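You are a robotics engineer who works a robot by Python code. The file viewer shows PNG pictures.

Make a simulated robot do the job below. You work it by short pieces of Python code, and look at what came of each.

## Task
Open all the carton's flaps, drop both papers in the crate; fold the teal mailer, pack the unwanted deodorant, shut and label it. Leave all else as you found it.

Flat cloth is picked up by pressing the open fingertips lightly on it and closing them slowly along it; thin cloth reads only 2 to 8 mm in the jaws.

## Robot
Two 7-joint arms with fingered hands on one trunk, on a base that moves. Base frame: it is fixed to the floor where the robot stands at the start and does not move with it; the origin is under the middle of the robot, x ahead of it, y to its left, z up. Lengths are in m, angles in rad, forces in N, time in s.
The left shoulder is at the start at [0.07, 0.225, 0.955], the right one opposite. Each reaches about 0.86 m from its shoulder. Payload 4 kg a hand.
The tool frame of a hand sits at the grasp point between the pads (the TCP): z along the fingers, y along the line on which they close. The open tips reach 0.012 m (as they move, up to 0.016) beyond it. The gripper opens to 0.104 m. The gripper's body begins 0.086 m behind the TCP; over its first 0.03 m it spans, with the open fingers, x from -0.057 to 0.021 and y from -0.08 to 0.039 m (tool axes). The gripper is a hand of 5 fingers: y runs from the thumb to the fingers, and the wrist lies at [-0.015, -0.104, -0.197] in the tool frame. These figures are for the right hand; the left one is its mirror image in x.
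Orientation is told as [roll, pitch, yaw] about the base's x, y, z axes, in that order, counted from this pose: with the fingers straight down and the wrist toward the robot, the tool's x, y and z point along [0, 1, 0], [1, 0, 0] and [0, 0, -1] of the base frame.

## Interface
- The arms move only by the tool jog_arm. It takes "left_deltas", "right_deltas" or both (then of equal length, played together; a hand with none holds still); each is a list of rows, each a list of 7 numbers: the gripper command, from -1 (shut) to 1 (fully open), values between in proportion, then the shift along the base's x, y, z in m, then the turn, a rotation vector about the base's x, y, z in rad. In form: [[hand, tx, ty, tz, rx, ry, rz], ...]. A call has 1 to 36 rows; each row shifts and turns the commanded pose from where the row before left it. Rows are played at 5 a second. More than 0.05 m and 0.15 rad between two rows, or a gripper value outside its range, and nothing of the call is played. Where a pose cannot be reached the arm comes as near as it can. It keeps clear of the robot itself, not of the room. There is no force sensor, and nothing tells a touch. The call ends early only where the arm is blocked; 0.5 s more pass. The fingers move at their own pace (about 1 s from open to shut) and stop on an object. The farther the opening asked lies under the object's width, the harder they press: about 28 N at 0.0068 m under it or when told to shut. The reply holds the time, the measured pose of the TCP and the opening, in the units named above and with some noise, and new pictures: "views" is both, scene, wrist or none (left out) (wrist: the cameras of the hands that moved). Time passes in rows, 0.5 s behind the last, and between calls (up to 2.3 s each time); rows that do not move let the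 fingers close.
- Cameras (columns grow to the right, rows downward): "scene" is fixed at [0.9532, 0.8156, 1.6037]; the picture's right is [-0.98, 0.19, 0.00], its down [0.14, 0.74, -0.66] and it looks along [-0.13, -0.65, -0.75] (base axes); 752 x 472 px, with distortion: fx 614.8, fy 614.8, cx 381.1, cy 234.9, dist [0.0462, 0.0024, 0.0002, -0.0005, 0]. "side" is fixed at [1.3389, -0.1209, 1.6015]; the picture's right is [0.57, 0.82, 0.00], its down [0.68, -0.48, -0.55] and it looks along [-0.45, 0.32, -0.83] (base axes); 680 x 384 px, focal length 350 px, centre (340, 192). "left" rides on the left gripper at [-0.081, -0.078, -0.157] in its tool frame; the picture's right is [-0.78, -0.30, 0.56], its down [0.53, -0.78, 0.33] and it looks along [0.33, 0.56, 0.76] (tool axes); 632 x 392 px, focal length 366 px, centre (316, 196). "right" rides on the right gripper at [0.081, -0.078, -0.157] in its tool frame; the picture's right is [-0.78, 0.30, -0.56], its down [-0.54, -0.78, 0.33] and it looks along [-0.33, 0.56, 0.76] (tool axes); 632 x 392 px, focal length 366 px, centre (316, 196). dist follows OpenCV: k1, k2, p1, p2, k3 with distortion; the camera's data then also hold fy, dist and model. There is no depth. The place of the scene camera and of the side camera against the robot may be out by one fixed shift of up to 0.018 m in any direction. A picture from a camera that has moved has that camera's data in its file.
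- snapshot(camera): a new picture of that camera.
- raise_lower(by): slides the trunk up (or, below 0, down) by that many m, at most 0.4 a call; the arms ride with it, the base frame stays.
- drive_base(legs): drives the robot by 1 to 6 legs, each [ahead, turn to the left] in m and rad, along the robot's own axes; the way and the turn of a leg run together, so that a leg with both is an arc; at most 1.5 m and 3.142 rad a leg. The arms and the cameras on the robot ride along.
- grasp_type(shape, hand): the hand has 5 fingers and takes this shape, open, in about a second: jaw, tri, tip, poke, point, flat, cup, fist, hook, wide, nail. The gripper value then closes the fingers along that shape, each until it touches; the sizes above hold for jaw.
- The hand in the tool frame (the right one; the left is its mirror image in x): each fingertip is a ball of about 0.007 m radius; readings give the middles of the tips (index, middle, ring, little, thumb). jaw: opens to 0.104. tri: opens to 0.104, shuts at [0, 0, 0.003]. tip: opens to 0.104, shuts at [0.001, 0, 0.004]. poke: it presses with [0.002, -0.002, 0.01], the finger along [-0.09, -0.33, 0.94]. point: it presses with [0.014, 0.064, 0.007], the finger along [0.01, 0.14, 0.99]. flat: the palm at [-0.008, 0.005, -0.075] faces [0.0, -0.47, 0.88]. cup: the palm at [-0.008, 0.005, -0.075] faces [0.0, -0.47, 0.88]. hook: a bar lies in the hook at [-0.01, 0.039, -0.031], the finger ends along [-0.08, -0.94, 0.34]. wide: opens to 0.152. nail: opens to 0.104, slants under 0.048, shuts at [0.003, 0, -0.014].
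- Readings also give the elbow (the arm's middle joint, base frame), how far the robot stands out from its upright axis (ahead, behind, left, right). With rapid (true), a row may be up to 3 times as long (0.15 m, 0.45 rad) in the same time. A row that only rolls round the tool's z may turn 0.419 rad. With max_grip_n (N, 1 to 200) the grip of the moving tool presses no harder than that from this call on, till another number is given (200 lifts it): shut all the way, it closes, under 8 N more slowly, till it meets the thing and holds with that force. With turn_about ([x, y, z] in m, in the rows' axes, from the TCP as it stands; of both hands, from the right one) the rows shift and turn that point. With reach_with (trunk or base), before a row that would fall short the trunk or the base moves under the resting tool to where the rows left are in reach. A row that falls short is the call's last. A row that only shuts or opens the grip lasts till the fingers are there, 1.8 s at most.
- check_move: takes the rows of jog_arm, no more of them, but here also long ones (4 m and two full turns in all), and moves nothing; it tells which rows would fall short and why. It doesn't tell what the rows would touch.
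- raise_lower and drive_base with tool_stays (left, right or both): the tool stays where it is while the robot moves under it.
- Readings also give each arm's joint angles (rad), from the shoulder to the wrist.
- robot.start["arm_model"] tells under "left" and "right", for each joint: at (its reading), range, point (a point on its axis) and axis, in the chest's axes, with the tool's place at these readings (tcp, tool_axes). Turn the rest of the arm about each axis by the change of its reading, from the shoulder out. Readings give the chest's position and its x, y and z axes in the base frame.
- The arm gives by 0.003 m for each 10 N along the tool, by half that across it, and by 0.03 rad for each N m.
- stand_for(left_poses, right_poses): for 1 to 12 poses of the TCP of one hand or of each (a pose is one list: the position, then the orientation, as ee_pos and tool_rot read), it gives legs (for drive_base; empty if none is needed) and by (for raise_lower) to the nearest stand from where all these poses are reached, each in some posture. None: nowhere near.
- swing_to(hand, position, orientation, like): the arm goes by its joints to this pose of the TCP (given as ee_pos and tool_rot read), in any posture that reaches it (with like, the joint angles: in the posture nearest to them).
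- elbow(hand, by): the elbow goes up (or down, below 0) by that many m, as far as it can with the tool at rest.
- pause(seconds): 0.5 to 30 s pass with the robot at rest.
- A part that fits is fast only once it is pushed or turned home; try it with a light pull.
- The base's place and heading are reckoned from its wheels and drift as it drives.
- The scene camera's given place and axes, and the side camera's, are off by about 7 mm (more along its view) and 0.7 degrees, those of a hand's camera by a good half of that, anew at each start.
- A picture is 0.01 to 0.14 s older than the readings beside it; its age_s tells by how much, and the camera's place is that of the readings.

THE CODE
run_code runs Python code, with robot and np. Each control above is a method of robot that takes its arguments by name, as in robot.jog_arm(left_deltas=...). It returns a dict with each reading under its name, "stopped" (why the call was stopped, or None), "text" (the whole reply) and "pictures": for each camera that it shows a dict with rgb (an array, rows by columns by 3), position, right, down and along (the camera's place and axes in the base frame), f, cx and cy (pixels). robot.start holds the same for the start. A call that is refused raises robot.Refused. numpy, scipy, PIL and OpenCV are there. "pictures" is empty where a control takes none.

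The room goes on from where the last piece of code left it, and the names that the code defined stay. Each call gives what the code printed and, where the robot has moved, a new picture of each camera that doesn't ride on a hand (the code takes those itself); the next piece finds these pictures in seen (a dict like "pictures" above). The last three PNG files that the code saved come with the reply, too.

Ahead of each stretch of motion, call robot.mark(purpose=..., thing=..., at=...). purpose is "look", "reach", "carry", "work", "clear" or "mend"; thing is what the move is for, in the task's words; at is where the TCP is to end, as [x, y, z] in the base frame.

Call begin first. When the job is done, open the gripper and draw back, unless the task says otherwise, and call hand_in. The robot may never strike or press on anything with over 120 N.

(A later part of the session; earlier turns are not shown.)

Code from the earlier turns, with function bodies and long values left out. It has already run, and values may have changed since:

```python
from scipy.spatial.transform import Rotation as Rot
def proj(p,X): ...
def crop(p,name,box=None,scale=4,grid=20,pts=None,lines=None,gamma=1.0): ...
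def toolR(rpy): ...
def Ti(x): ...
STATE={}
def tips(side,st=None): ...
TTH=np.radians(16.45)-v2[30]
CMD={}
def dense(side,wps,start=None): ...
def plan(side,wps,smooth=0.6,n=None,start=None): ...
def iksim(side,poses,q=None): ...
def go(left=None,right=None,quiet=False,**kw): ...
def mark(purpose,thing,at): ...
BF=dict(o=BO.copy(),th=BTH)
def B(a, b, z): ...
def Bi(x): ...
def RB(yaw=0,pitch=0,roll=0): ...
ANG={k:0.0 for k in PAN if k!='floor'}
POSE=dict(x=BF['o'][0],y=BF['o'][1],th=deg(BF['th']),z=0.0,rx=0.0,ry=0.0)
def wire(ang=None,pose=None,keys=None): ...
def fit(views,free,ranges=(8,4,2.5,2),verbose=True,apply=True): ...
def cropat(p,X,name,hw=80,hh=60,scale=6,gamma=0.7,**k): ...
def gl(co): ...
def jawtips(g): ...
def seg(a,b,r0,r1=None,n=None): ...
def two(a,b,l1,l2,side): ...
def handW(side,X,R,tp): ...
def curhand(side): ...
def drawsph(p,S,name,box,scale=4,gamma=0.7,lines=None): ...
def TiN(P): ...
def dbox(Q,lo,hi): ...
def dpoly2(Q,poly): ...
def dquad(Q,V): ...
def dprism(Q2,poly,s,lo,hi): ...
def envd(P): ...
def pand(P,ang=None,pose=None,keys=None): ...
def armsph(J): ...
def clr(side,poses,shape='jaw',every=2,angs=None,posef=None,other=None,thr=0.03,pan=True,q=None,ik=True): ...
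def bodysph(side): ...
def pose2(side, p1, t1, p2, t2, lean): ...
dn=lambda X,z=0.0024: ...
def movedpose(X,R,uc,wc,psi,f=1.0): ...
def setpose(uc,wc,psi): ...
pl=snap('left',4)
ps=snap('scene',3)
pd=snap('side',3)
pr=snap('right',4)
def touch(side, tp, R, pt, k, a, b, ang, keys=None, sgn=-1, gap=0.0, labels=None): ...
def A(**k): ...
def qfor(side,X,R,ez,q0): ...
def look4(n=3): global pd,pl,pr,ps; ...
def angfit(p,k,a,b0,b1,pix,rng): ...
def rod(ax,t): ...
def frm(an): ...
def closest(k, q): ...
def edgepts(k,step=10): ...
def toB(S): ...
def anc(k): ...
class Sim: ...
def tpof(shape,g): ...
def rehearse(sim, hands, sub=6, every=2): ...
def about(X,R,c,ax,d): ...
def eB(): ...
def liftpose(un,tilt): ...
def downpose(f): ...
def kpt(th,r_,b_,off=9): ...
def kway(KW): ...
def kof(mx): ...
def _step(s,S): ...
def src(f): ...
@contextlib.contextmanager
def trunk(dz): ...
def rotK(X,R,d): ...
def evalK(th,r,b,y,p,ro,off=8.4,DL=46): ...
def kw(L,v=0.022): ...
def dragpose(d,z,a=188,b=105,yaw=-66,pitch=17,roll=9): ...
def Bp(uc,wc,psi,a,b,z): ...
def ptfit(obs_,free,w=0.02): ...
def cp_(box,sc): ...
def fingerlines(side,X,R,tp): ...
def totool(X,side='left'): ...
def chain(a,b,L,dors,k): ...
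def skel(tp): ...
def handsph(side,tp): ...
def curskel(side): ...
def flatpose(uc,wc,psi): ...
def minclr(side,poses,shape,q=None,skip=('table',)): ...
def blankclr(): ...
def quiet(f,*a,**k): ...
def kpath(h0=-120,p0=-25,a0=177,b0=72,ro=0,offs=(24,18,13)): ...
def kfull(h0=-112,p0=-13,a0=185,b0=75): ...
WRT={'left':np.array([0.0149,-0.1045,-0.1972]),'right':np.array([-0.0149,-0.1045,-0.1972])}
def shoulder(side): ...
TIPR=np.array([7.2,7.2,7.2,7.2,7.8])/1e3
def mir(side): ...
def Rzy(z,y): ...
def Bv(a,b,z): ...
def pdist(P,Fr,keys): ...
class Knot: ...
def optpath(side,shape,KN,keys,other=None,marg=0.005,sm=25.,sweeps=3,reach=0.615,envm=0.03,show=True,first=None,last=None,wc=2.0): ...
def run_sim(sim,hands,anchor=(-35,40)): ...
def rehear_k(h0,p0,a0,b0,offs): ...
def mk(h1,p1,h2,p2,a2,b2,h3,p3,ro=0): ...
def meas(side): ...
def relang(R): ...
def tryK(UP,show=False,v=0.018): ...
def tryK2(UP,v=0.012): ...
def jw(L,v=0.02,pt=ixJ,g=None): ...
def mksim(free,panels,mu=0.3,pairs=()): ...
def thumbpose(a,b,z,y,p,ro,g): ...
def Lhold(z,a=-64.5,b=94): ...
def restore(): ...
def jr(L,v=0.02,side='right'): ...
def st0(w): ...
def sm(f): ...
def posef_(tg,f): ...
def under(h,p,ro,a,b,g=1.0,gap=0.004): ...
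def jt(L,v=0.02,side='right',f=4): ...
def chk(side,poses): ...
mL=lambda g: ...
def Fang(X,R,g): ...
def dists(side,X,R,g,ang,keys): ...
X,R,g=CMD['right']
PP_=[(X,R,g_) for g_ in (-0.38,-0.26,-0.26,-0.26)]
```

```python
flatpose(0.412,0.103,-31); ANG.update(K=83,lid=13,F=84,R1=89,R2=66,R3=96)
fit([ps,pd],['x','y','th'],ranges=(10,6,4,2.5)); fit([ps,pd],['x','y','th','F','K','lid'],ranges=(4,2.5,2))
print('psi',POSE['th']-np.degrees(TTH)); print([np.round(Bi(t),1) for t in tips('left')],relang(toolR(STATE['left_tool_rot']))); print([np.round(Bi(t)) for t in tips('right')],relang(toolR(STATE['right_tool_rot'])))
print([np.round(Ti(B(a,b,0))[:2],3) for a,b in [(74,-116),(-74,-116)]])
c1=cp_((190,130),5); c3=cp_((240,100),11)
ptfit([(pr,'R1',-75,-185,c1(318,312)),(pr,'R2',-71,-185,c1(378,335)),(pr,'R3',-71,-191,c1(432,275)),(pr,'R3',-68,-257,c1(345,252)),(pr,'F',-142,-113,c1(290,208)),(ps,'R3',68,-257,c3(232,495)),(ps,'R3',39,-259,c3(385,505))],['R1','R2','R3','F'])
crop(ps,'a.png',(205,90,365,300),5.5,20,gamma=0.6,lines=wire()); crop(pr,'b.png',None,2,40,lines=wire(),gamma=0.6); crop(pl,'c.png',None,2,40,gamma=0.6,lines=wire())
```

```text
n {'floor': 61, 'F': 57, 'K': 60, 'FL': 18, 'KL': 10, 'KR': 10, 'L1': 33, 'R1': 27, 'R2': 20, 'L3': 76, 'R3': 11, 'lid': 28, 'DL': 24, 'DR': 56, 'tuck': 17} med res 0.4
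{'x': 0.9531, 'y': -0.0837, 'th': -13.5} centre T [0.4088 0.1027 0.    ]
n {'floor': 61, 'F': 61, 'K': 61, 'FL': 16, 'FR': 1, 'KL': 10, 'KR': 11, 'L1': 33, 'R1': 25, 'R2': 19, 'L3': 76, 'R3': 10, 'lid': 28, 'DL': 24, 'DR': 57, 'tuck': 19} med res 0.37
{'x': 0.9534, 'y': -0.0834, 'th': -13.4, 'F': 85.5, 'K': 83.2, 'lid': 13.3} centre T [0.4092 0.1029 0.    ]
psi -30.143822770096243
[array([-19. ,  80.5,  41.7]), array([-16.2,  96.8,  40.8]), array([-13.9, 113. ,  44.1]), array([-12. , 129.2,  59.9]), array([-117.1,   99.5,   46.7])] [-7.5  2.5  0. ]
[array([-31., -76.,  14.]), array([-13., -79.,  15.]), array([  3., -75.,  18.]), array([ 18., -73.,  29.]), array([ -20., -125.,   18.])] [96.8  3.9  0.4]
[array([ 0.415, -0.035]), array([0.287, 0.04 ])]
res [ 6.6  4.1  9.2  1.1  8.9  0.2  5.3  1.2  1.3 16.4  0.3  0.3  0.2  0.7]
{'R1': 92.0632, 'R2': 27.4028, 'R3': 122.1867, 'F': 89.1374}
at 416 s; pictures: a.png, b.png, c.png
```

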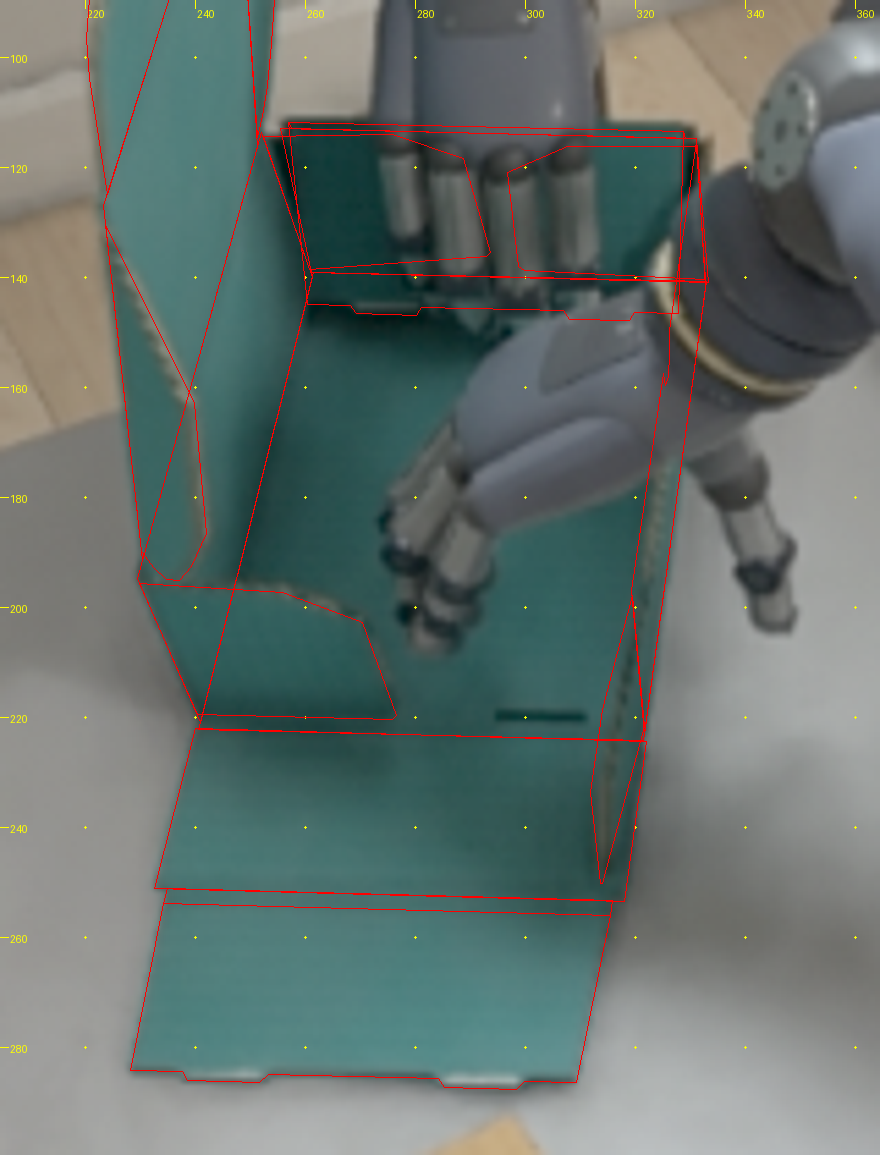

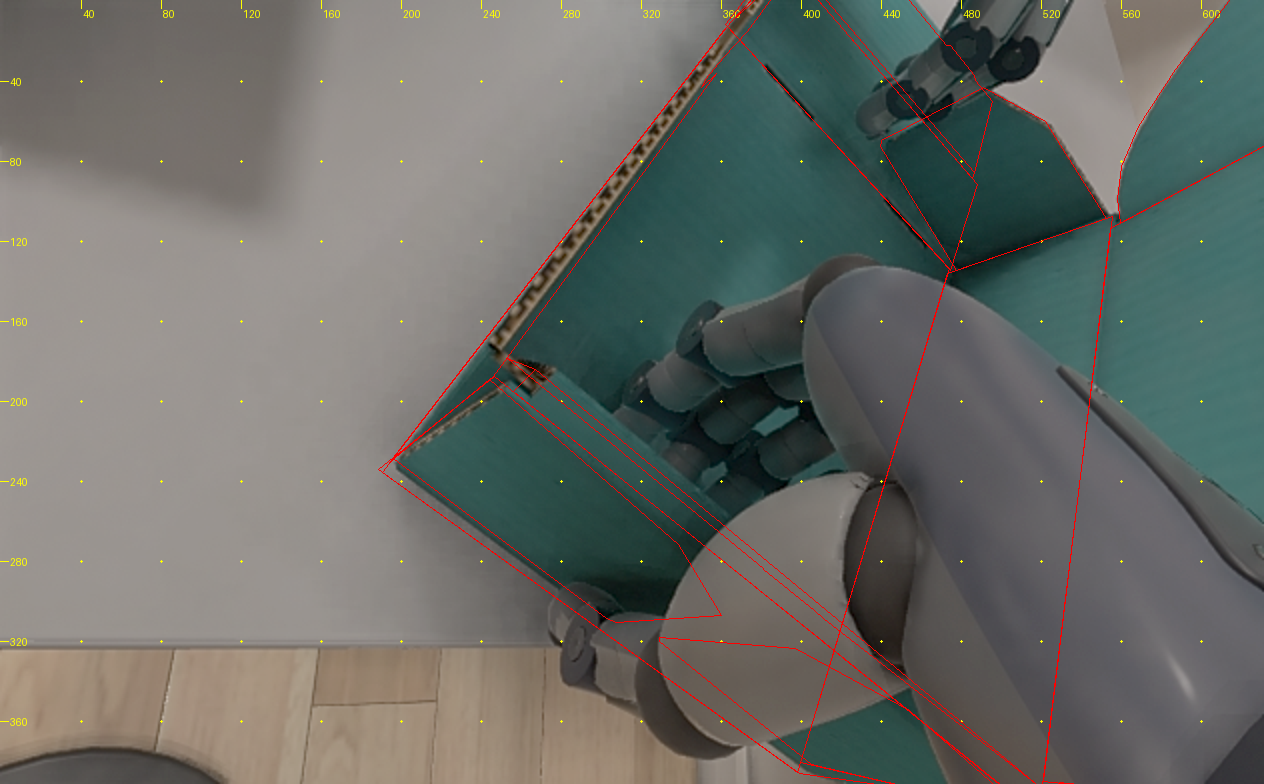

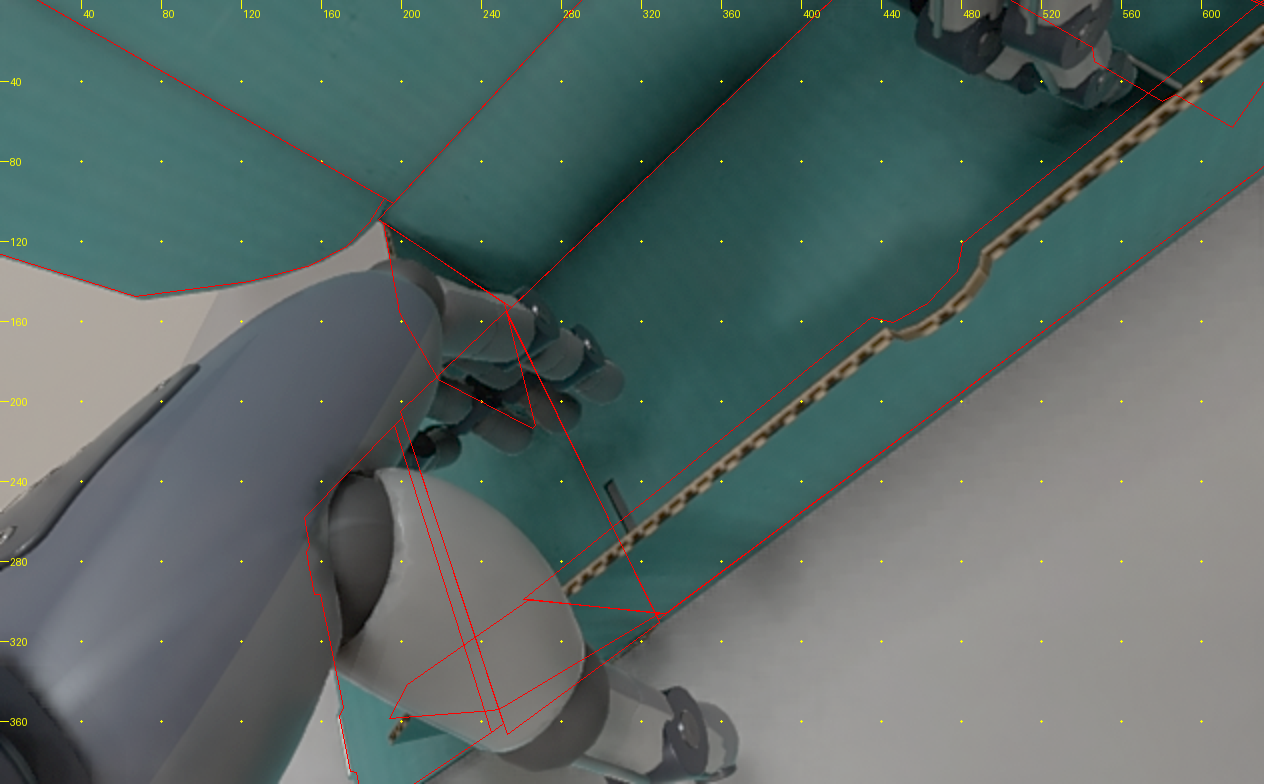

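```python
ANG.update(R1=90,R2=78,R3=102,F=85)
POSE_now=dict(POSE); BF_now={k:(v.copy() if hasattr(v,'copy') else v) for k,v in BF.items()}
Xr,Rr=np.array(STATE['right_ee_pos']),toolR(STATE['right_tool_rot'])
# right hand, pinch shut on the wall
XrP=st0(jr([(-29,-101.5,17,93,2,0,-0.85)])[0]); SRp=handW('right',XrP[0],XrP[1],jawtips(-0.85)); oR=iksim('right',[tuple(XrP)]); SRall=np.r_[SRp[0],armsph(oR[0][1])]; LRall=np.r_[SRp[1],['arm']*(len(SRall)-len(SRp[1]))]
shL=shoulder('left'); res_=[]
for f in (0,4):
 for g in (1,0.3,-0.5):
  for h in range(-60,61,15):
    for p in (-30,-20,-10,0,10,20):
        for ro in (-30,-15,0,15):
            R=RB(h,p,ro); tp=jawtips(g); X=B(-60,-111,72.5+TIPR[f]*1e3)-R@(tp[f]*mir('left'))
            if np.linalg.norm(X+R@WRT['left']-shL)>0.615: continue
            S,L=handW('left',X,R,tp); D=np.linalg.norm(S[:,None,:3]-SRall[None,:,:3],axis=2)-S[:,None,3]-SRall[None,:,3]
            i,j=np.unravel_index(D.argmin(),D.shape)
            if D.min()<0.004: continue
            tips_z=[Bi(X+R@(t*mir('left')))[2] for t in tp]
            E=envd(S[:,:3]); e=min((v-S[:,3]).min() for v in E.values())
            Pd=pand(S[:,:3],None,None); m=~np.isin(L,['index'] if f==0 else ['thumb']); pf=min((Pd[k]-S[:,3])[m].min() for k in ('F','R2','R1','R3','lid','tuck'))
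            sk=skel(tp)[f]; ax=R@((sk[3]-sk[0])*mir('left')); tilt=np.degrees(np.arccos(-ax[2]/np.linalg.norm(ax)))
            if pf>0.002 and e>0.02: res_.append((round(D.min()*1e3),round(tilt),f,g,h,p,ro,str(L[i]),str(LRall[j]),round(pf*1e3),round(e*1e3),round(np.linalg.norm(X+R@WRT['left']-shL),3)))
res_.sort(key=lambda r:-(min(r[0],12)-0.45*r[1]))
for r_ in res_[:25]: print(r_)
```

```text
(14, 9, 4, 1, 15, -20, -15, 'index', 'palm', 16, 73, np.float64(0.577))
(13, 9, 4, 1, 30, -20, -15, 'cam', 'arm', 22, 73, np.float64(0.593))
(11, 10, 4, 1, 30, -10, -15, 'thumbM', 'palm', 23, 73, np.float64(0.595))
(10, 10, 4, 1, 15, -10, -15, 'thumbM', 'palm', 11, 73, np.float64(0.586))
(19, 16, 4, 1, 15, -30, -15, 'index', 'palm', 20, 73, np.float64(0.574))
(12, 16, 4, 1, 30, -30, -15, 'cam', 'cam', 20, 73, np.float64(0.596))
(11, 18, 4, 0.3, 60, 10, -15, 'thumbM', 'palm', 13, 54, np.float64(0.614))
(9, 15, 4, 1, 15, -30, 0, 'cam', 'arm', 21, 73, np.float64(0.607))
(14, 23, 4, 1, 15, -20, -30, 'index', 'palm', 16, 73, np.float64(0.558))
(17, 23, 4, 1, 30, -20, -30, 'thumb', 'palm', 21, 73, np.float64(0.566))
(18, 23, 4, 1, 45, -20, -30, 'thumb', 'palm', 20, 73, np.float64(0.584))
(16, 23, 4, 1, 60, -20, -30, 'cam', 'arm', 20, 73, np.float64(0.611))
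(14, 24, 4, 1, 30, -10, -30, 'thumbM', 'palm', 22, 73, np.float64(0.566))
(16, 24, 4, 1, 45, -10, -30, 'thumb', 'palm', 22, 73, np.float64(0.578))
(17, 24, 4, 1, 60, -10, -30, 'thumb', 'palm', 21, 73, np.float64(0.598))
(15, 24, 4, 0.3, 60, -10, -30, 'index', 'palm', 19, 73, np.float64(0.603))
(15, 24, 4, 0.3, 60, 0, -30, 'index', 'middleP', 14, 61, np.float64(0.591))
(5, 9, 4, 1, 0, -20, -15, 'indexM', 'palm', 9, 73, np.float64(0.569))
(18, 26, 4, 1, 15, -30, -30, 'thumb', 'palm', 19, 73, np.float64(0.556))
(19, 26, 4, 1, 30, -30, -30, 'thumb', 'palm', 19, 73, np.float64(0.569))
(20, 26, 4, 1, 45, -30, -30, 'thumb', 'palm', 19, 73, np.float64(0.594))
(11, 24, 4, 1, 15, -10, -30, 'index', 'palm', 12, 73, np.float64(0.565))
(7, 16, 4, 1, 0, -30, -15, 'index', 'palm', 17, 73, np.float64(0.561))
(4, 10, 4, 1, 0, -10, -15, 'indexM', 'palm', 4, 73, np.float64(0.584))
(12, 28, 4, 1, 45, 0, -30, 'thumbM', 'palm', 22, 61, np.float64(0.575))
at 416 s; pictures: none, as the robot has not moved
```

```python
look4(200)
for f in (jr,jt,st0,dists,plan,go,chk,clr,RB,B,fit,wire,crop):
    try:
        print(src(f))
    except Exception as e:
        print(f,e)
print(ANG,POSE)
```

```text
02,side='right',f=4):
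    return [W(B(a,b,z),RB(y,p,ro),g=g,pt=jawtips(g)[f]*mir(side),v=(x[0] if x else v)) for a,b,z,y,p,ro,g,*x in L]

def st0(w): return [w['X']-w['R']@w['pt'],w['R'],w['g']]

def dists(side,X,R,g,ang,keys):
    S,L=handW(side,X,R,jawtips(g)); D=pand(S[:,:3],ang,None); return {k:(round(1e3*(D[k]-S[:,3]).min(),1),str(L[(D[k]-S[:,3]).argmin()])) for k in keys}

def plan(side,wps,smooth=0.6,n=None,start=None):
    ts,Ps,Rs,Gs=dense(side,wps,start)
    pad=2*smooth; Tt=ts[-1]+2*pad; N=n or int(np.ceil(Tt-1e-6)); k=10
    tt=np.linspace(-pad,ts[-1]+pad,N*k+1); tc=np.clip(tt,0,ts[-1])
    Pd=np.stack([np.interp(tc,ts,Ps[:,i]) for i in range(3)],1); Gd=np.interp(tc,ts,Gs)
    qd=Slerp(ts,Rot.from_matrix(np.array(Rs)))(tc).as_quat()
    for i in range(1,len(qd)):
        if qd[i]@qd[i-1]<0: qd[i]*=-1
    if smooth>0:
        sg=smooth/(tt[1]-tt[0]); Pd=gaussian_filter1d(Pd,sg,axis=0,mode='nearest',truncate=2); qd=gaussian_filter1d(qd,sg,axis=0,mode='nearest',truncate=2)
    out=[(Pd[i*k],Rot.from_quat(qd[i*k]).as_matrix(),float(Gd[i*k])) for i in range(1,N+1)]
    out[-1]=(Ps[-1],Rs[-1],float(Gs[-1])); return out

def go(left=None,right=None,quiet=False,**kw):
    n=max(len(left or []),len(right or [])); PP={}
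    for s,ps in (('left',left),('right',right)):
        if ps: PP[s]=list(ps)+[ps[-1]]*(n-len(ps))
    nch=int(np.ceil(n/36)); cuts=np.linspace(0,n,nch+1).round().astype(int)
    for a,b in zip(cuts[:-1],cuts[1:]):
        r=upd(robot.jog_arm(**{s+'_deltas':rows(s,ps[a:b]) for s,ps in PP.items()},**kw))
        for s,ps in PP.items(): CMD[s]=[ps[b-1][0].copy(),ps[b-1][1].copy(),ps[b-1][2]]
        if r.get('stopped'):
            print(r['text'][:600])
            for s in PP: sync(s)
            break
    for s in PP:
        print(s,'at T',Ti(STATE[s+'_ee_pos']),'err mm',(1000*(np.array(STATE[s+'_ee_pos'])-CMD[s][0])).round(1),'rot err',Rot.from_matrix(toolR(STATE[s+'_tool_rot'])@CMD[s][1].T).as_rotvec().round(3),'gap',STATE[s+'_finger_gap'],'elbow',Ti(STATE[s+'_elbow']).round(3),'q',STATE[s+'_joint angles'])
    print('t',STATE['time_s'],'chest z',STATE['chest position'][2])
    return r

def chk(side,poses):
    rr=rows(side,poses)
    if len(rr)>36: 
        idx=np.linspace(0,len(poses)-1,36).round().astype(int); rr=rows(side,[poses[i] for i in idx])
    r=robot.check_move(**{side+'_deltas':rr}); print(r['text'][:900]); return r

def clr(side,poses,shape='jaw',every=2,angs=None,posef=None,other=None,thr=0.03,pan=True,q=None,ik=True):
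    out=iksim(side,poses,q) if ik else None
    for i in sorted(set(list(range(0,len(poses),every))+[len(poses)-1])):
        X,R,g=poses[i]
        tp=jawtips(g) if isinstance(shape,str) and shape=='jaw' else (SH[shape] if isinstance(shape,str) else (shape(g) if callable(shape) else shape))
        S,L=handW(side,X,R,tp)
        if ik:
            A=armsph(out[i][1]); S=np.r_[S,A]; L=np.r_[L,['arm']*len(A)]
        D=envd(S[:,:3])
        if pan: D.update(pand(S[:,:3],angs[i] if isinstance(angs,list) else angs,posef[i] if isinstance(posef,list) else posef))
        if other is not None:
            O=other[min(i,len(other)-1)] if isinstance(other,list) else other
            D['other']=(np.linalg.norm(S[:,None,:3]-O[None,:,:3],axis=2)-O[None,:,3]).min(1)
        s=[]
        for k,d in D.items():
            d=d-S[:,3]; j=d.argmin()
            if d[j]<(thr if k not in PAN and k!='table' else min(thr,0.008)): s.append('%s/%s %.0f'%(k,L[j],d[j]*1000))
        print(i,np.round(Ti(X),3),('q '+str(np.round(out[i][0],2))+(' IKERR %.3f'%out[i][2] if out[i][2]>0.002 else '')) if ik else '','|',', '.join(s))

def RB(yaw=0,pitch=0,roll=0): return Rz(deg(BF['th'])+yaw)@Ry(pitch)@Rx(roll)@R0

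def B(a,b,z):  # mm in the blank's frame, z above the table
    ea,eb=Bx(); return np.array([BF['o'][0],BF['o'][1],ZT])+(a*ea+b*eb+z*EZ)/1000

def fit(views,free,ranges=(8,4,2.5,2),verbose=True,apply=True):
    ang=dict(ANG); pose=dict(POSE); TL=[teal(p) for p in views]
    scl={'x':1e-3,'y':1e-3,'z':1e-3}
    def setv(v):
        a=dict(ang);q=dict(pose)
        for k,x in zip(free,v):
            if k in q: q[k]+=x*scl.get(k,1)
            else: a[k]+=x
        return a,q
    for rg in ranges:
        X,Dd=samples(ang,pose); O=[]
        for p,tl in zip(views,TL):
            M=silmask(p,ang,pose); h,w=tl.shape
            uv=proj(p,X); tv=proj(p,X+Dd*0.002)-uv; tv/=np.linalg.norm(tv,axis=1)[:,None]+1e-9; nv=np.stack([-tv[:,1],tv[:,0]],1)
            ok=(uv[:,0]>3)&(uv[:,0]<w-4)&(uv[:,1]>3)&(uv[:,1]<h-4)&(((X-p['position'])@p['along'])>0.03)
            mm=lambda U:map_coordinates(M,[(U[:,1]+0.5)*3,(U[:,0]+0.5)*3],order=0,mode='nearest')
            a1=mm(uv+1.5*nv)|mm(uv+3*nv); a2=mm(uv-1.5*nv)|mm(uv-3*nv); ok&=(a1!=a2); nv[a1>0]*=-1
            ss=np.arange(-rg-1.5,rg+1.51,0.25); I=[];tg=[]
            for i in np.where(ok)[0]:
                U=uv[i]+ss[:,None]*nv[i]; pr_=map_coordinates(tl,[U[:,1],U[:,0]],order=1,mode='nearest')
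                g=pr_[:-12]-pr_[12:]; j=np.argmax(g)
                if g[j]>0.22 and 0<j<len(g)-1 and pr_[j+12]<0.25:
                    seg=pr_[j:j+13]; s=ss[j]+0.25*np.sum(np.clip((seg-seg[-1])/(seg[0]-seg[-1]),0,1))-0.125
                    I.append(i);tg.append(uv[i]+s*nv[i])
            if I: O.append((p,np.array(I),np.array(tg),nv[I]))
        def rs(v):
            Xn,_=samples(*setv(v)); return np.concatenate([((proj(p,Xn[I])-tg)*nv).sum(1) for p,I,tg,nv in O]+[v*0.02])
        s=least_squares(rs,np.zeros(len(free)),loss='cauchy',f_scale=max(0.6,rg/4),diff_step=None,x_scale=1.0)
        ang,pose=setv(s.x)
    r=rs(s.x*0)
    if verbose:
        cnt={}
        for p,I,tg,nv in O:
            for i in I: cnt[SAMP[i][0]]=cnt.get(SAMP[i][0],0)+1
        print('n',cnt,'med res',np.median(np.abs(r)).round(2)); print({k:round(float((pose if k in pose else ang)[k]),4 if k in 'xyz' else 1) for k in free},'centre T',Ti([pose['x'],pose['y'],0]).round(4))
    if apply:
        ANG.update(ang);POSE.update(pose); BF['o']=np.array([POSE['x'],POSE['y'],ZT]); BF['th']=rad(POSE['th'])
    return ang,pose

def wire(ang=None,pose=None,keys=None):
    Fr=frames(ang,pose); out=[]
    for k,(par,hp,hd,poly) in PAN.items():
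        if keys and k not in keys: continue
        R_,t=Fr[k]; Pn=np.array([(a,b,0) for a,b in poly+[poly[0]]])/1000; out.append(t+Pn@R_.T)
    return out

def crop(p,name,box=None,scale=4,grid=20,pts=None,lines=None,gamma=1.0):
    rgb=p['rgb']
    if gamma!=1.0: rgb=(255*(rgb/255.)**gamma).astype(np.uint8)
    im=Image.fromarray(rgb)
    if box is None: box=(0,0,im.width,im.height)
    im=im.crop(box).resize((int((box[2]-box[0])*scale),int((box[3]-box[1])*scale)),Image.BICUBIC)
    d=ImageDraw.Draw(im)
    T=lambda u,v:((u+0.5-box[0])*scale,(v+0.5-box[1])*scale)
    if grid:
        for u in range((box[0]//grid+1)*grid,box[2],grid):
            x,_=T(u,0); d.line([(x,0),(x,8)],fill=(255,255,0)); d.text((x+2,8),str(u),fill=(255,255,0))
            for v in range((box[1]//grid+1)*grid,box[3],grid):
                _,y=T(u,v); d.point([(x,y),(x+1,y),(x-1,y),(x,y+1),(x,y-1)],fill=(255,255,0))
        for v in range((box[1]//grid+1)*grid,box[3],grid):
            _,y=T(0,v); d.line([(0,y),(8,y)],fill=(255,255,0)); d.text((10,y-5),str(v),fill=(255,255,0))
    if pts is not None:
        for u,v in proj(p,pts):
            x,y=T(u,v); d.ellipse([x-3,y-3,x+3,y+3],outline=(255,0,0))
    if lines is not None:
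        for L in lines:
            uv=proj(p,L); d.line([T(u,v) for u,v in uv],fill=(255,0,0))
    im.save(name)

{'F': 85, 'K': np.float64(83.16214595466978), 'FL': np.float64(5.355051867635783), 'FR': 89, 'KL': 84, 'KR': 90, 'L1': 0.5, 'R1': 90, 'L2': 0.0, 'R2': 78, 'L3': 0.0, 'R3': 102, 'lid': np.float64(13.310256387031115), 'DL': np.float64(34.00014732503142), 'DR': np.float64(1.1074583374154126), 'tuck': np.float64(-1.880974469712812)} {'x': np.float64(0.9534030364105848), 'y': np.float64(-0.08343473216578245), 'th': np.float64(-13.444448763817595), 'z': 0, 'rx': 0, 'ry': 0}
at 416 s; pictures: none, as the robot has not moved
```

```python
cropat_src=src(cropat); print(cropat_src)
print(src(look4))
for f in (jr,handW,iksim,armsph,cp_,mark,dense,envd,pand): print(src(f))
c=B(0,-60,40)
for p,n in ((ps,'a.png'),(pd,'b.png')):
    uv=proj(p,[c])[0]; r=75 if p is ps else 55
    crop(p,n,(int(uv[0]-r*1.3),int(uv[1]-r),int(uv[0]+r*1.3),int(uv[1]+r)),scale=6 if p is ps else 8,grid=0)
crop(pl,'c.png',None,scale=2,grid=0)
```

```text
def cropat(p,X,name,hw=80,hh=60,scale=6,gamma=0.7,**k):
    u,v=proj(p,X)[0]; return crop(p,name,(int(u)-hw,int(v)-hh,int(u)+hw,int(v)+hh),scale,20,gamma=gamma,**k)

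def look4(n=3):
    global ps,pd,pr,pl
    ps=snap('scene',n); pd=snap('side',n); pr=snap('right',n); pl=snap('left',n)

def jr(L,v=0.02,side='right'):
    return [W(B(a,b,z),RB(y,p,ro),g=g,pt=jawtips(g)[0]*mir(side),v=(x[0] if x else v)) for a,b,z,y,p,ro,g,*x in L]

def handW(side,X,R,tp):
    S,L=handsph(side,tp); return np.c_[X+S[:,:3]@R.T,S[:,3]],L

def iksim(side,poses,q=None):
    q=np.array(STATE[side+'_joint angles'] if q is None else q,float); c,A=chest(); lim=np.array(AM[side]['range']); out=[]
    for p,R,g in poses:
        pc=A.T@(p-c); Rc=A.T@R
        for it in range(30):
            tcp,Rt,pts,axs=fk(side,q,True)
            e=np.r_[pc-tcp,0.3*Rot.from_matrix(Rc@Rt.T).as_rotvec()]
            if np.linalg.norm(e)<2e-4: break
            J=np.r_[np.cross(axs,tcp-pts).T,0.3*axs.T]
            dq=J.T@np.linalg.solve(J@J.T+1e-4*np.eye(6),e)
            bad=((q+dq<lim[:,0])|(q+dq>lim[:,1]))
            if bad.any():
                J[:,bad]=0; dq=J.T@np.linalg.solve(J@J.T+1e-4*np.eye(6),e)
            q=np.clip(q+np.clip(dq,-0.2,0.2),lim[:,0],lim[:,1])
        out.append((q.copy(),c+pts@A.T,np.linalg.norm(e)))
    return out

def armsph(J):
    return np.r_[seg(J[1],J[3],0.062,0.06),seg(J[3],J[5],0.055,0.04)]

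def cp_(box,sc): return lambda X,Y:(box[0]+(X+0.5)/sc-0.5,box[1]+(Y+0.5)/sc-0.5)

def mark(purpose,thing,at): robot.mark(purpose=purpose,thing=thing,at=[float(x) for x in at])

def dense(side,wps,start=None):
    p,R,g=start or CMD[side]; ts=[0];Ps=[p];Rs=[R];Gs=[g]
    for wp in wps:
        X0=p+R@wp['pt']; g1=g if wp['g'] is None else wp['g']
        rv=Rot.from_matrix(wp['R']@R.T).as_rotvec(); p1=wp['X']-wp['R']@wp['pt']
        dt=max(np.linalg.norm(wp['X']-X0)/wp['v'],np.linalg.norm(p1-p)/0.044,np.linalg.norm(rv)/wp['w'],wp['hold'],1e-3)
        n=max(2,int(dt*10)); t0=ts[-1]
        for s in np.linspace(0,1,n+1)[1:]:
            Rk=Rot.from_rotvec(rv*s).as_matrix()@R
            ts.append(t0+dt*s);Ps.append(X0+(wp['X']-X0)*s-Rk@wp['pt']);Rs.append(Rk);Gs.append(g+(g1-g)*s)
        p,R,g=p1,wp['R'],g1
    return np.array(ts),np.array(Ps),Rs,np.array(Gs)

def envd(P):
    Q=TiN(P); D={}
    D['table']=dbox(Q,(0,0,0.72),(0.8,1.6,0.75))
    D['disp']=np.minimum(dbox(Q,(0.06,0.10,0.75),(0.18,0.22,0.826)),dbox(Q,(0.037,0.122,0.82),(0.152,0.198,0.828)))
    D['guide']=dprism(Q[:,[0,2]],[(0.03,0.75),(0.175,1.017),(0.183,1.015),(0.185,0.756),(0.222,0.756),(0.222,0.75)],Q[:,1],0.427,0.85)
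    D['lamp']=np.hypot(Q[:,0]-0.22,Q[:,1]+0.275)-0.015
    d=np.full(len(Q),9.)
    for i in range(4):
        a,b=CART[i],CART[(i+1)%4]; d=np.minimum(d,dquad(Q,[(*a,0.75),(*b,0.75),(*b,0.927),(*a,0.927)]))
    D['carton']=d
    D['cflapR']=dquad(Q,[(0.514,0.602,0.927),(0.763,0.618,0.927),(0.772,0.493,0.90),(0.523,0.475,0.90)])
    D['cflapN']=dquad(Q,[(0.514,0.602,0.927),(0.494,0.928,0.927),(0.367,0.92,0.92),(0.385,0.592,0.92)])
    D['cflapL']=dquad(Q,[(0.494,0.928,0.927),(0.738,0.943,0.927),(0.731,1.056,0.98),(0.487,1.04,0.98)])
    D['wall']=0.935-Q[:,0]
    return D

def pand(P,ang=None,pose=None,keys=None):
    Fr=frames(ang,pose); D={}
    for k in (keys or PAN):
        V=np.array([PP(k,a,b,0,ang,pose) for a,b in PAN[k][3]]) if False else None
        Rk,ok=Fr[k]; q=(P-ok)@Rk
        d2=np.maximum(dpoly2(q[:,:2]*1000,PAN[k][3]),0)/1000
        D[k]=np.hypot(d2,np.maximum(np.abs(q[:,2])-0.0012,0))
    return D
at 416 s; pictures: a.png, b.png, c.png
```

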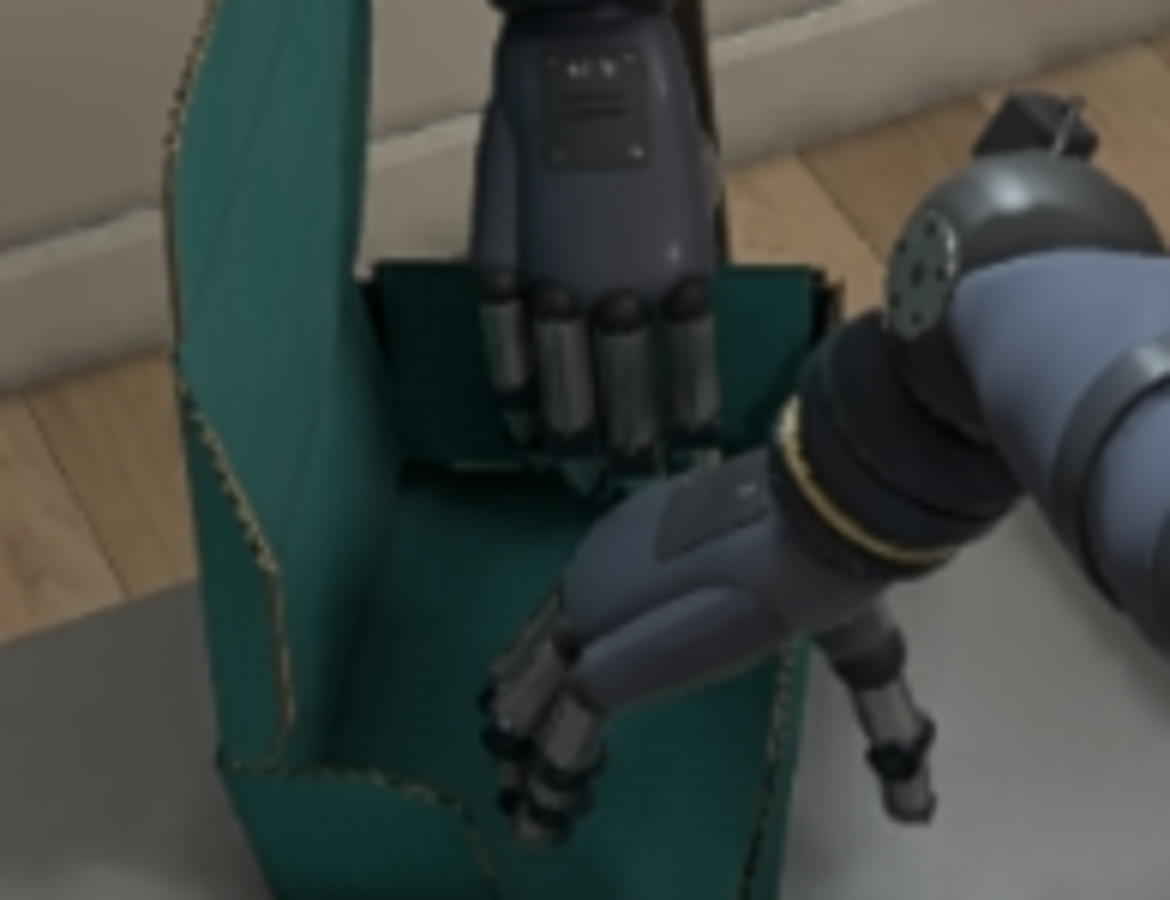

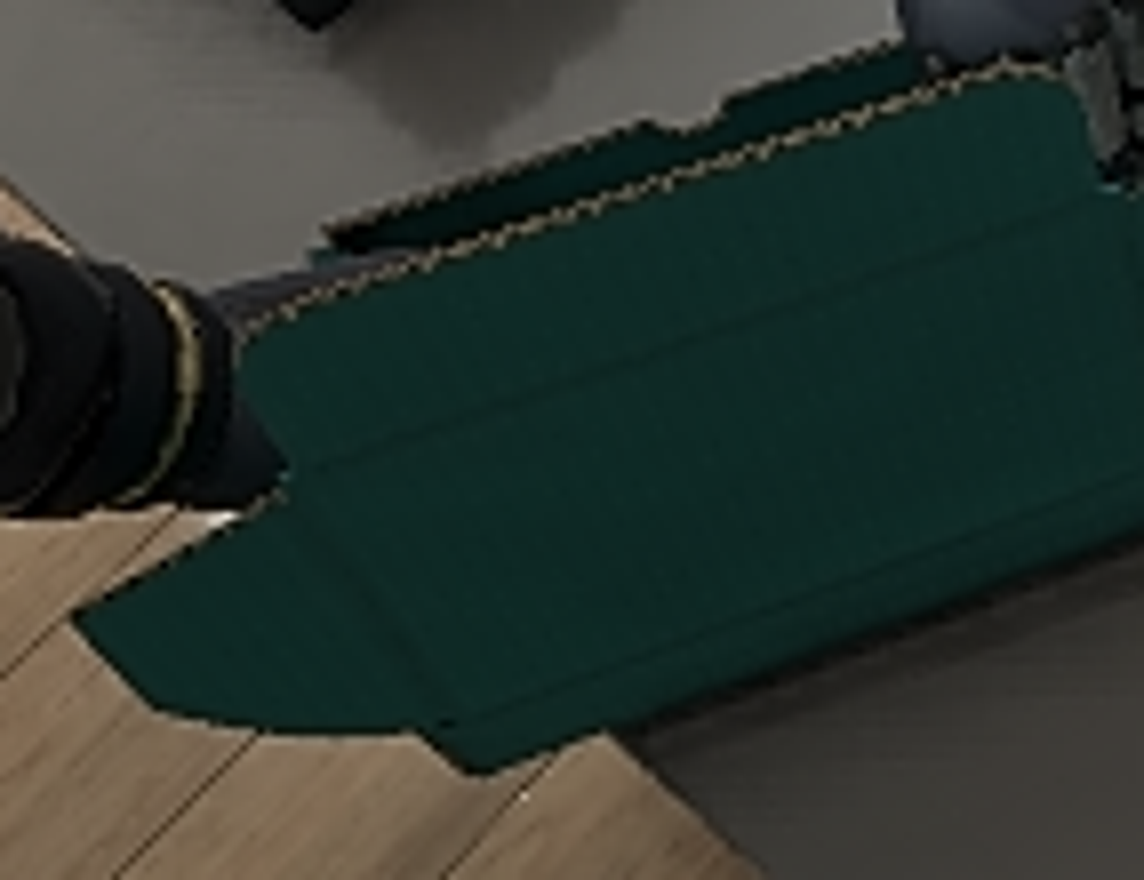

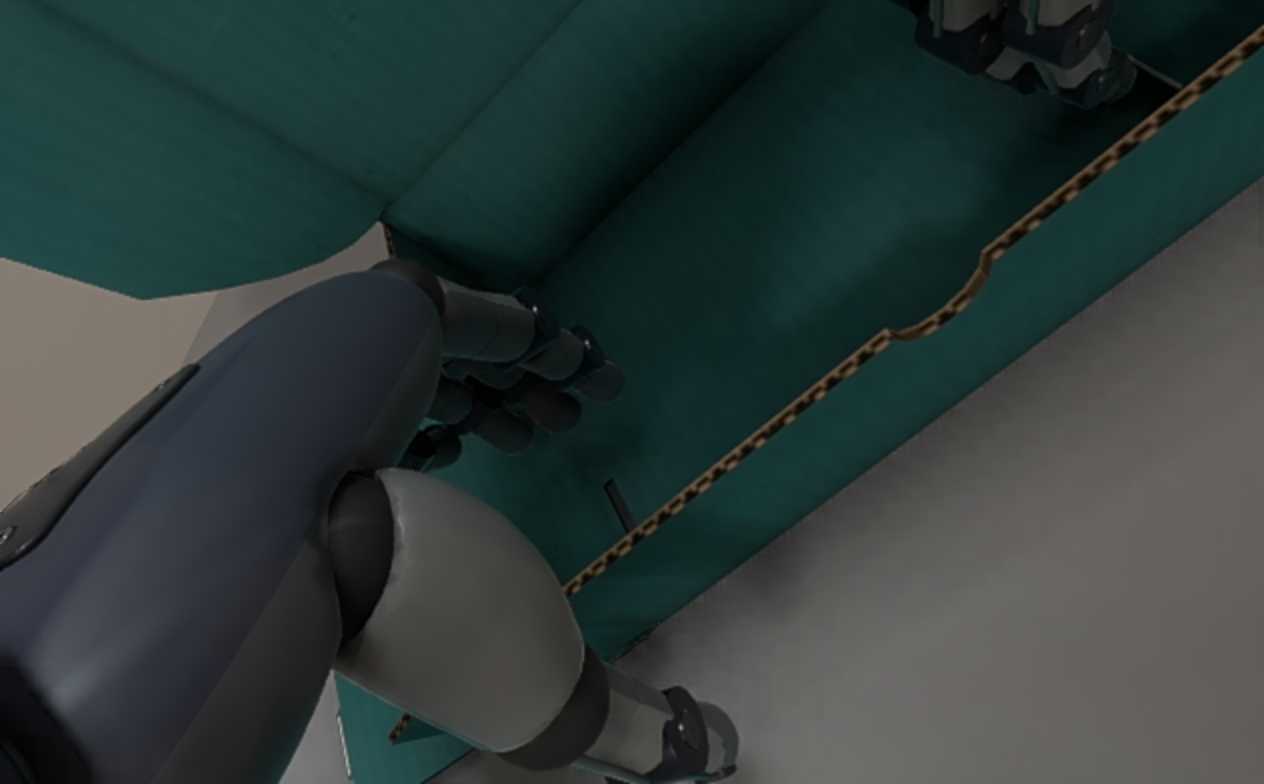

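```python
for s in ('left','right'):
    print(s,CMD[s][2],relang(CMD[s][1]),Bi(CMD[s][0]),np.round([Bi(t) for t in tips(s)],0))
wR=jr([(-29,-101.5,17,93,2,0,-0.85)])[0]; XR,RR,gR=st0(wR)
SR,LR=handW('right',XR,RR,jawtips(gR))
print('right spheres (B):')
for s,l in zip(SR,LR): print(l,np.round(Bi(s[:3]),0),round(s[3]*1000),end=' | ')
print()
wL=jt([(-60,-111,72.5+7,15,-20,-15,1)],side='left',f=4)[0]; XL,RL,gL=st0(wL)
SL,LL=handW('left',XL,RL,jawtips(gL))
for s,l in zip(SL,LL): print(l,np.round(Bi(s[:3]),0),round(s[3]*1000),end=' | ')
D=np.linalg.norm(SL[:,None,:3]-SR[None,:,:3],axis=2)-SL[:,None,3]-SR[None,:,3]
i,j=np.unravel_index(D.argmin(),D.shape); print('\n',D.min(),LL[i],LR[j])
```

```text
middle [-13. -88.  21.] 8 | middle [-13. -91.  20.] 8 | middle [-12. -94.  19.] 8 | middle [-12. -97.  18.] 7 | middle [ -12. -101.   17.] 7 | palm [  -9. -147.  140.] 18 | palm [ -10. -137.  133.] 17 | palm [ -10. -127.  127.] 16 | palm [ -11. -117.  121.] 15 | palm [ -12. -107.  115.] 15 | palm [-13. -97. 109.] 14 | palm [-13. -87. 103.] 13 | palm [-14. -78.  97.] 12 | ringP [  7. -82.  99.] 10 | ringP [  7. -80.  94.] 10 | ringP [  6. -79.  89.] 10 | ringP [  6. -78.  84.] 10 | ringP [  6. -76.  78.] 10 | ringP [  5. -75.  73.] 10 | ringP [  5. -74.  68.] 10 | ringP [  5. -72.  63.] 9 | ringP [  5. -71.  58.] 9 | ringP [  4. -70.  52.] 9 | ringM [  4. -70.  52.] 9 | ringM [  4. -72.  48.] 9 | ringM [  4. -74.  44.] 9 | ringM [  4. -76.  40.] 8 | ringM [  4. -79.  36.] 8 | ringM [  4. -81.  32.] 8 | ringM [  4. -83.  28.] 8 | ring [  4. -83.  28.] 8 | ring [  4. -86.  27.] 8 | ring [  4. -89.  25.] 8 | ring [  4. -92.  24.] 8 | ring [  4. -96.  22.] 7 | ring [  4. -99.  21.] 7 | palm [   5. -146.  140.] 18 | palm [   5. -137.  134.] 17 | palm [   5. -128.  128.] 16 | palm [   6.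 -119.  122.] 15 | palm [   6. -109.  117.] 15 | palm [   6. -100.  111.] 14 | palm [  7. -91. 105.] 13 | palm [  7. -82.  99.] 12 | littleP [ 24. -92.  99.] 10 | littleP [ 23. -90.  95.] 10 | littleP [ 23. -89.  91.] 10 | littleP [ 22. -87.  87.] 10 | littleP [ 22. -85.  83.] 10 | littleP [ 22. -84.  78.] 10 | littleP [ 21. -82.  74.] 10 | littleP [ 21. -80.  70.] 9 | littleP [ 20. -79.  66.] 9 | littleP [ 20. -77.  62.] 9 | littleM [ 20. -77.  62.] 9 | littleM [ 20. -78.  59.] 9 | littleM [ 20. -79.  56.] 9 | littleM [ 20. -80.  53.] 8 | littleM [ 19. -81.  49.] 8 | littleM [ 19. -82.  46.] 8 | littleM [ 19. -84.  43.] 8 | little [ 19. -84.  43.] 8 | little [ 19. -86.  41.] 8 | little [ 19. -88.  39.] 8 | little [ 19. -91.  37.] 8 | little [ 19. -93.  35.] 7 | little [ 19. -96.  33.] 7 | palm [  15. -146.  140.] 18 | palm [  16. -138.  134.] 17 | palm [  18. -130.  128.] 16 | palm [  19. -123.  122.] 15 | palm [  20. -115.  116.] 15 | palm [  21. -107.  110.] 14 | palm [  22. -100.  105.] 13 | palm [ 24. -92.  99.] 12 | thumbP [ -33. -140.  122.] 16 | thumbP [ -32. -140.  113.] 15 | thumbP [ -31. -141.  105.] 15 | thumbP [ -30. -142.   96.] 14 | thumbP [ -28. -142.   87.] 13 | thumbP [ -27. -143.   79.] 13 | thumbP [ -26. -144.   70.] 12 | thumbM [ -26. -144.   70.] 11 | thumbM [ -26. -143.   65.] 11 | thumbM [ -26. -141.   60.] 10 | thumbM [ -25. -140.   56.] 10 | thumbM [ -25. -139.   51.] 10 | thumbM [ -24. -138.   46.] 10 | thumbM [ -24. -137.   41.] 10 | thumb [ -24. -137.   41.] 10 | thumb [ -23. -135.   38.] 9 | thumb [ -23. -133.   35.] 9 | thumb [ -23. -131.   31.] 9 | thumb [ -23. -129.   28.] 9 | thumb [ -22. -128.   25.] 8 | thumb [ -22. -126.   22.] 8 | thumb [ -22. -124.   19.] 8 | wrist [  -5. -157.  147.] 30 | wrist [  -5. -167.  162.] 32 | wrist [  -4.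 -177.  177.] 35 | wrist [  -3. -188.  192.] 37 | wrist [  -3. -198.  207.] 40 | wrist [  -2. -208.  222.] 42 | cam [-104. -196.  192.] 20 | cam [-104. -196.  192.] 7 | cam [ -96. -195.  191.] 7 | cam [ -87. -193.  189.] 7 | cam [ -79. -192.  188.] 7 | cam [ -71. -190.  186.] 7 | cam [ -62. -188.  185.] 7 | cam [ -54. -187.  183.] 7 | cam [ -46. -185.  182.] 7 | cam [ -37. -184.  180.] 7 | cam [ -29. -182.  179.] 7 | 
indexP [-11. -87. 186.] 10 | indexP [ -7. -87. 183.] 10 | indexP [ -3. -87. 179.] 10 | indexP [  1. -87. 176.] 10 | indexP [  4. -87. 172.] 10 | indexP [  8. -87. 169.] 10 | indexP [ 12. -87. 165.] 10 | indexP [ 16. -87. 161.] 9 | indexP [ 20. -87. 158.] 9 | indexP [ 23. -87. 154.] 9 | indexM [ 23. -87. 154.] 9 | indexM [ 26. -87. 151.] 9 | indexM [ 29. -87. 148.] 9 | indexM [ 32. -87. 144.] 8 | indexM [ 35. -87. 141.] 8 | indexM [ 37. -87. 138.] 8 | indexM [ 40. -87. 134.] 8 | index [ 40. -87. 134.] 8 | index [ 42. -87. 132.] 8 | index [ 44. -87. 129.] 8 | index [ 46. -88. 126.] 8 | index [ 48. -88. 123.] 7 | index [ 49. -88. 121.] 7 | palm [-87. -89. 195.] 18 | palm [-76. -88. 194.] 17 | palm [-66. -88. 192.] 16 | palm [-55. -88. 191.] 15 | palm [-44. -88. 190.] 15 | palm [-33. -88. 189.] 14 | palm [-22. -88. 188.] 13 | palm [-11. -87. 186.] 12 | middleP [ -9. -66. 180.] 10 | middleP [ -4. -66. 177.] 10 | middleP [  1. -66. 175.] 10 | middleP [  6. -65. 172.] 10 | middleP [ 11. -65. 170.] 10 | middleP [ 16. -65. 167.] 10 | middleP [ 22. -64. 165.] 10 | middleP [ 27. -64. 163.] 9 | middleP [ 32. -64. 160.] 9 | middleP [ 37. -63. 158.] 9 | middleM [ 37. -63. 158.] 9 | middleM [ 39. -64. 153.] 9 | middleM [ 41. -65. 149.] 9 | middleM [ 43. -65. 145.] 8 | middleM [ 45. -66. 141.] 8 | middleM [ 47. -67. 136.] 8 | middleM [ 49. -67. 132.] 8 | middle [ 49. -67.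 132.] 8 | middle [ 49. -68. 129.] 8 | middle [ 48. -69. 125.] 8 | middle [ 48. -70. 122.] 8 | middle [ 47. -71. 119.] 7 | middle [ 47. -72. 116.] 7 | palm [-90. -75. 191.] 18 | palm [-78. -74. 190.] 17 | palm [-67. -73. 188.] 16 | palm [-55. -71. 186.] 15 | palm [-44. -70. 185.] 15 | palm [-32. -69. 183.] 14 | palm [-21. -68. 181.] 13 | palm [ -9. -66. 180.] 12 | ringP [-18. -47. 175.] 10 | ringP [-13. -47. 173.] 10 | ringP [ -9. -47. 170.] 10 | ringP [ -4. -47. 168.] 10 | ringP [  1. -47. 166.] 10 | ringP [  6. -47. 164.] 10 | ringP [ 11. -47. 161.] 10 | ringP [ 16. -47. 159.] 9 | ringP [ 21. -46. 157.] 9 | ringP [ 26. -46. 155.] 9 | ringM [ 26. -46. 155.] 9 | ringM [ 28. -47. 151.] 9 | ringM [ 31. -48. 147.] 9 | ringM [ 34. -48. 143.] 8 | ringM [ 36. -49. 139.] 8 | ringM [ 39. -50. 136.] 8 | ringM [ 41. -50. 132.] 8 | ring [ 41. -50. 132.] 8 | ring [ 42. -51. 129.] 8 | ring [ 42. -52. 125.] 8 | ring [ 43. -53. 122.] 8 | ring [ 43. -54. 119.] 7 | ring [ 44. -55. 116.] 7 | palm [-92. -62. 188.] 18 | palm [-81. -60. 186.] 17 | palm [-71. -58. 184.] 16 | palm [-60. -56. 182.] 15 | palm [-50. -54. 181.] 15 | palm [-39. -51. 179.] 14 | palm [-29. -49. 177.] 13 | palm [-18. -47. 175.] 12 | littleP [-31. -35. 166.] 10 | littleP [-26. -35. 165.] 10 | littleP [-22. -34. 164.] 10 | littleP [-18. -34. 162.] 10 | littleP [-14. -34. 161.] 10 | littleP [-10. -34. 159.] 10 | littleP [ -6. -34. 158.] 10 | littleP [ -1. -34. 157.] 9 | littleP [  3. -34. 155.] 9 | littleP [  7. -34. 154.] 9 | littleM [  7. -34. 154.] 9 | littleM [ 10. -34. 152.] 9 | littleM [ 12. -34. 150.] 9 | littleM [ 15. -34. 147.] 8 | littleM [ 17. -35. 145.] 8 | littleM [ 20. -35. 143.] 8 | littleM [ 23. -35. 141.] 8 | little [ 23. -35. 141.] 8 | little [ 24. -36. 138.] 8 | little [ 26. -36. 136.] 8 | little [ 28.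 -37. 133.] 8 | little [ 29. -37. 131.] 7 | little [ 31. -38. 128.] 7 | palm [-94. -52. 186.] 18 | palm [-85. -50. 183.] 17 | palm [-76. -47. 180.] 16 | palm [-67. -45. 177.] 15 | palm [-58. -42. 175.] 15 | palm [-49. -40. 172.] 14 | palm [-40. -37. 169.] 13 | palm [-31. -35. 166.] 12 | thumbP [-71. -98. 185.] 16 | thumbP [-71. -99. 176.] 15 | thumbP [ -72. -101.  167.] 15 | thumbP [ -72. -102.  159.] 14 | thumbP [ -73. -104.  150.] 13 | thumbP [ -73. -105.  142.] 13 | thumbP [ -74. -106.  133.] 12 | thumbM [ -74. -106.  133.] 11 | thumbM [ -73. -107.  128.] 11 | thumbM [ -72. -107.  123.] 10 | thumbM [ -71. -108.  118.] 10 | thumbM [ -71. -108.  113.] 10 | thumbM [ -70. -109.  108.] 10 | thumbM [ -69. -109.  103.] 10 | thumb [ -69. -109.  103.] 10 | thumb [ -68. -110.  100.] 9 | thumb [ -66. -110.   97.] 9 | thumb [ -65. -110.   93.] 9 | thumb [ -64. -110.   90.] 9 | thumb [ -63. -111.   86.] 8 | thumb [ -61. -111.   83.] 8 | thumb [ -60. -111.   80.] 8 | wrist [-102.  -74.  194.] 30 | wrist [-117.  -74.  203.] 32 | wrist [-133.  -74.  213.] 35 | wrist [-148.  -74.  222.] 37 | wrist [-164.  -74.  232.] 40 | wrist [-179.  -75.  241.] 42 | cam [-135. -172.  246.] 20 | cam [-135. -172.  246.] 7 | cam [-135. -163.  243.] 7 | cam [-135. -155.  240.] 7 | cam [-134. -147.  237.] 7 | cam [-134. -139.  234.] 7 | cam [-134. -131.  231.] 7 | cam [-133. -123.  228.] 7 | cam [-133. -115.  225.] 7 | cam [-133. -107.  222.] 7 | cam [-133.  -98.  219.] 7 | 
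 0.013375928014145194 index palm
at 416 s; pictures: none, as the robot has not moved
```

```python
for s in ('left','right'):
    print(s,CMD[s][2],relang(CMD[s][1]),Bi(CMD[s][0]),np.round([Bi(t) for t in tips(s)],0).tolist())
PR=plan('right',[wR],0.4,n=6)
JR=iksim('right',[PR[-1]])[0][1]; OR=np.r_[SR,armsph(JR)]
wl=jt([(-118,85,92,-5,-8,-3,0.7,0.03),(-95,0,122,5,-18,-10,0.85,0.035),(-70,-80,115,13,-20,-15,1,0.03),(-60,-110,96,15,-20,-15,1,0.015)],side='left',f=4)
PL=plan('left',wl,0.6)
print(len(PL)); clr('left',PL,every=1,other=OR)
chk('left',PL);
```

```text
left 0.65 [-7.5  2.   0. ] [-67.0234  94.6034  45.9402] [[-19.0, 81.0, 42.0], [-16.0, 97.0, 41.0], [-14.0, 113.0, 44.0], [-12.0, 129.0, 60.0], [-117.0, 100.0, 47.0]]
right -0.26 [97.1  4.   0. ] [ -20.6853 -101.6142   20.865 ] [[-31.0, -76.0, 14.0], [-13.0, -79.0, 15.0], [3.0, -75.0, 18.0], [18.0, -73.0, 29.0], [-20.0, -125.0, 18.0]]
13
0 [0.398 0.218 0.8  ] q [ 0.96  0.17 -1.56  1.5   0.42 -1.1   1.11] | 
1 [0.396 0.213 0.819] q [ 0.95  0.19 -1.55  1.57  0.35 -1.12  1.17] | 
2 [0.392 0.202 0.846] q [ 0.95  0.2  -1.54  1.65  0.25 -1.16  1.25] | 
3 [0.387 0.181 0.864] q [ 0.93  0.15 -1.52  1.66  0.16 -1.2   1.33] | 
4 [0.381 0.155 0.878] q [ 0.91  0.08 -1.51  1.63  0.07 -1.24  1.41] | 
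5 [0.375 0.129 0.888] q [ 0.89  0.01 -1.51  1.58 -0.01 -1.26  1.48] | guide/arm 30
6 [0.371 0.103 0.89 ] q [ 0.88 -0.07 -1.51  1.5  -0.07 -1.27  1.53] | guide/arm 24
7 [0.366 0.079 0.889] q [ 0.86 -0.15 -1.5   1.4  -0.11 -1.26  1.58] | guide/arm 15
8 [0.363 0.057 0.886] q [ 0.85 -0.23 -1.51  1.3  -0.15 -1.25  1.62] | guide/arm 7, other/thumb 19
9 [0.36  0.043 0.88 ] q [ 0.84 -0.29 -1.51  1.22 -0.17 -1.23  1.65] | guide/arm 3, other/thumb 12
10 [0.358 0.032 0.874] q [ 0.83 -0.33 -1.52  1.14 -0.18 -1.22  1.67] | guide/arm -1, other/thumb 10
11 [0.356 0.025 0.869] q [ 0.83 -0.36 -1.52  1.09 -0.19 -1.2   1.69] | guide/arm -3, other/thumb 11
12 [0.356 0.024 0.868] q [ 0.83 -0.37 -1.52  1.08 -0.19 -1.2   1.69] | guide/arm -4, other/thumb 11
left hand would fall short: row 10, 11, 12 (row 10: the arm would meet the robot's body; short by 0.005 m and 0.0 rad; the last pose is in reach with the trunk moved by -0.15 m; with reach_with the robot looks for a place from which the rows are in reach)
left fingertips at the last pose, as now bent (base frame): [[0.972, -0.182, 0.885], [0.974, -0.166, 0.881], [0.973, -0.149, 0.881], [0.968, -0.13, 0.89], [0.878, -0.178, 0.85]]
at 416 s; pictures: scene, side
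```

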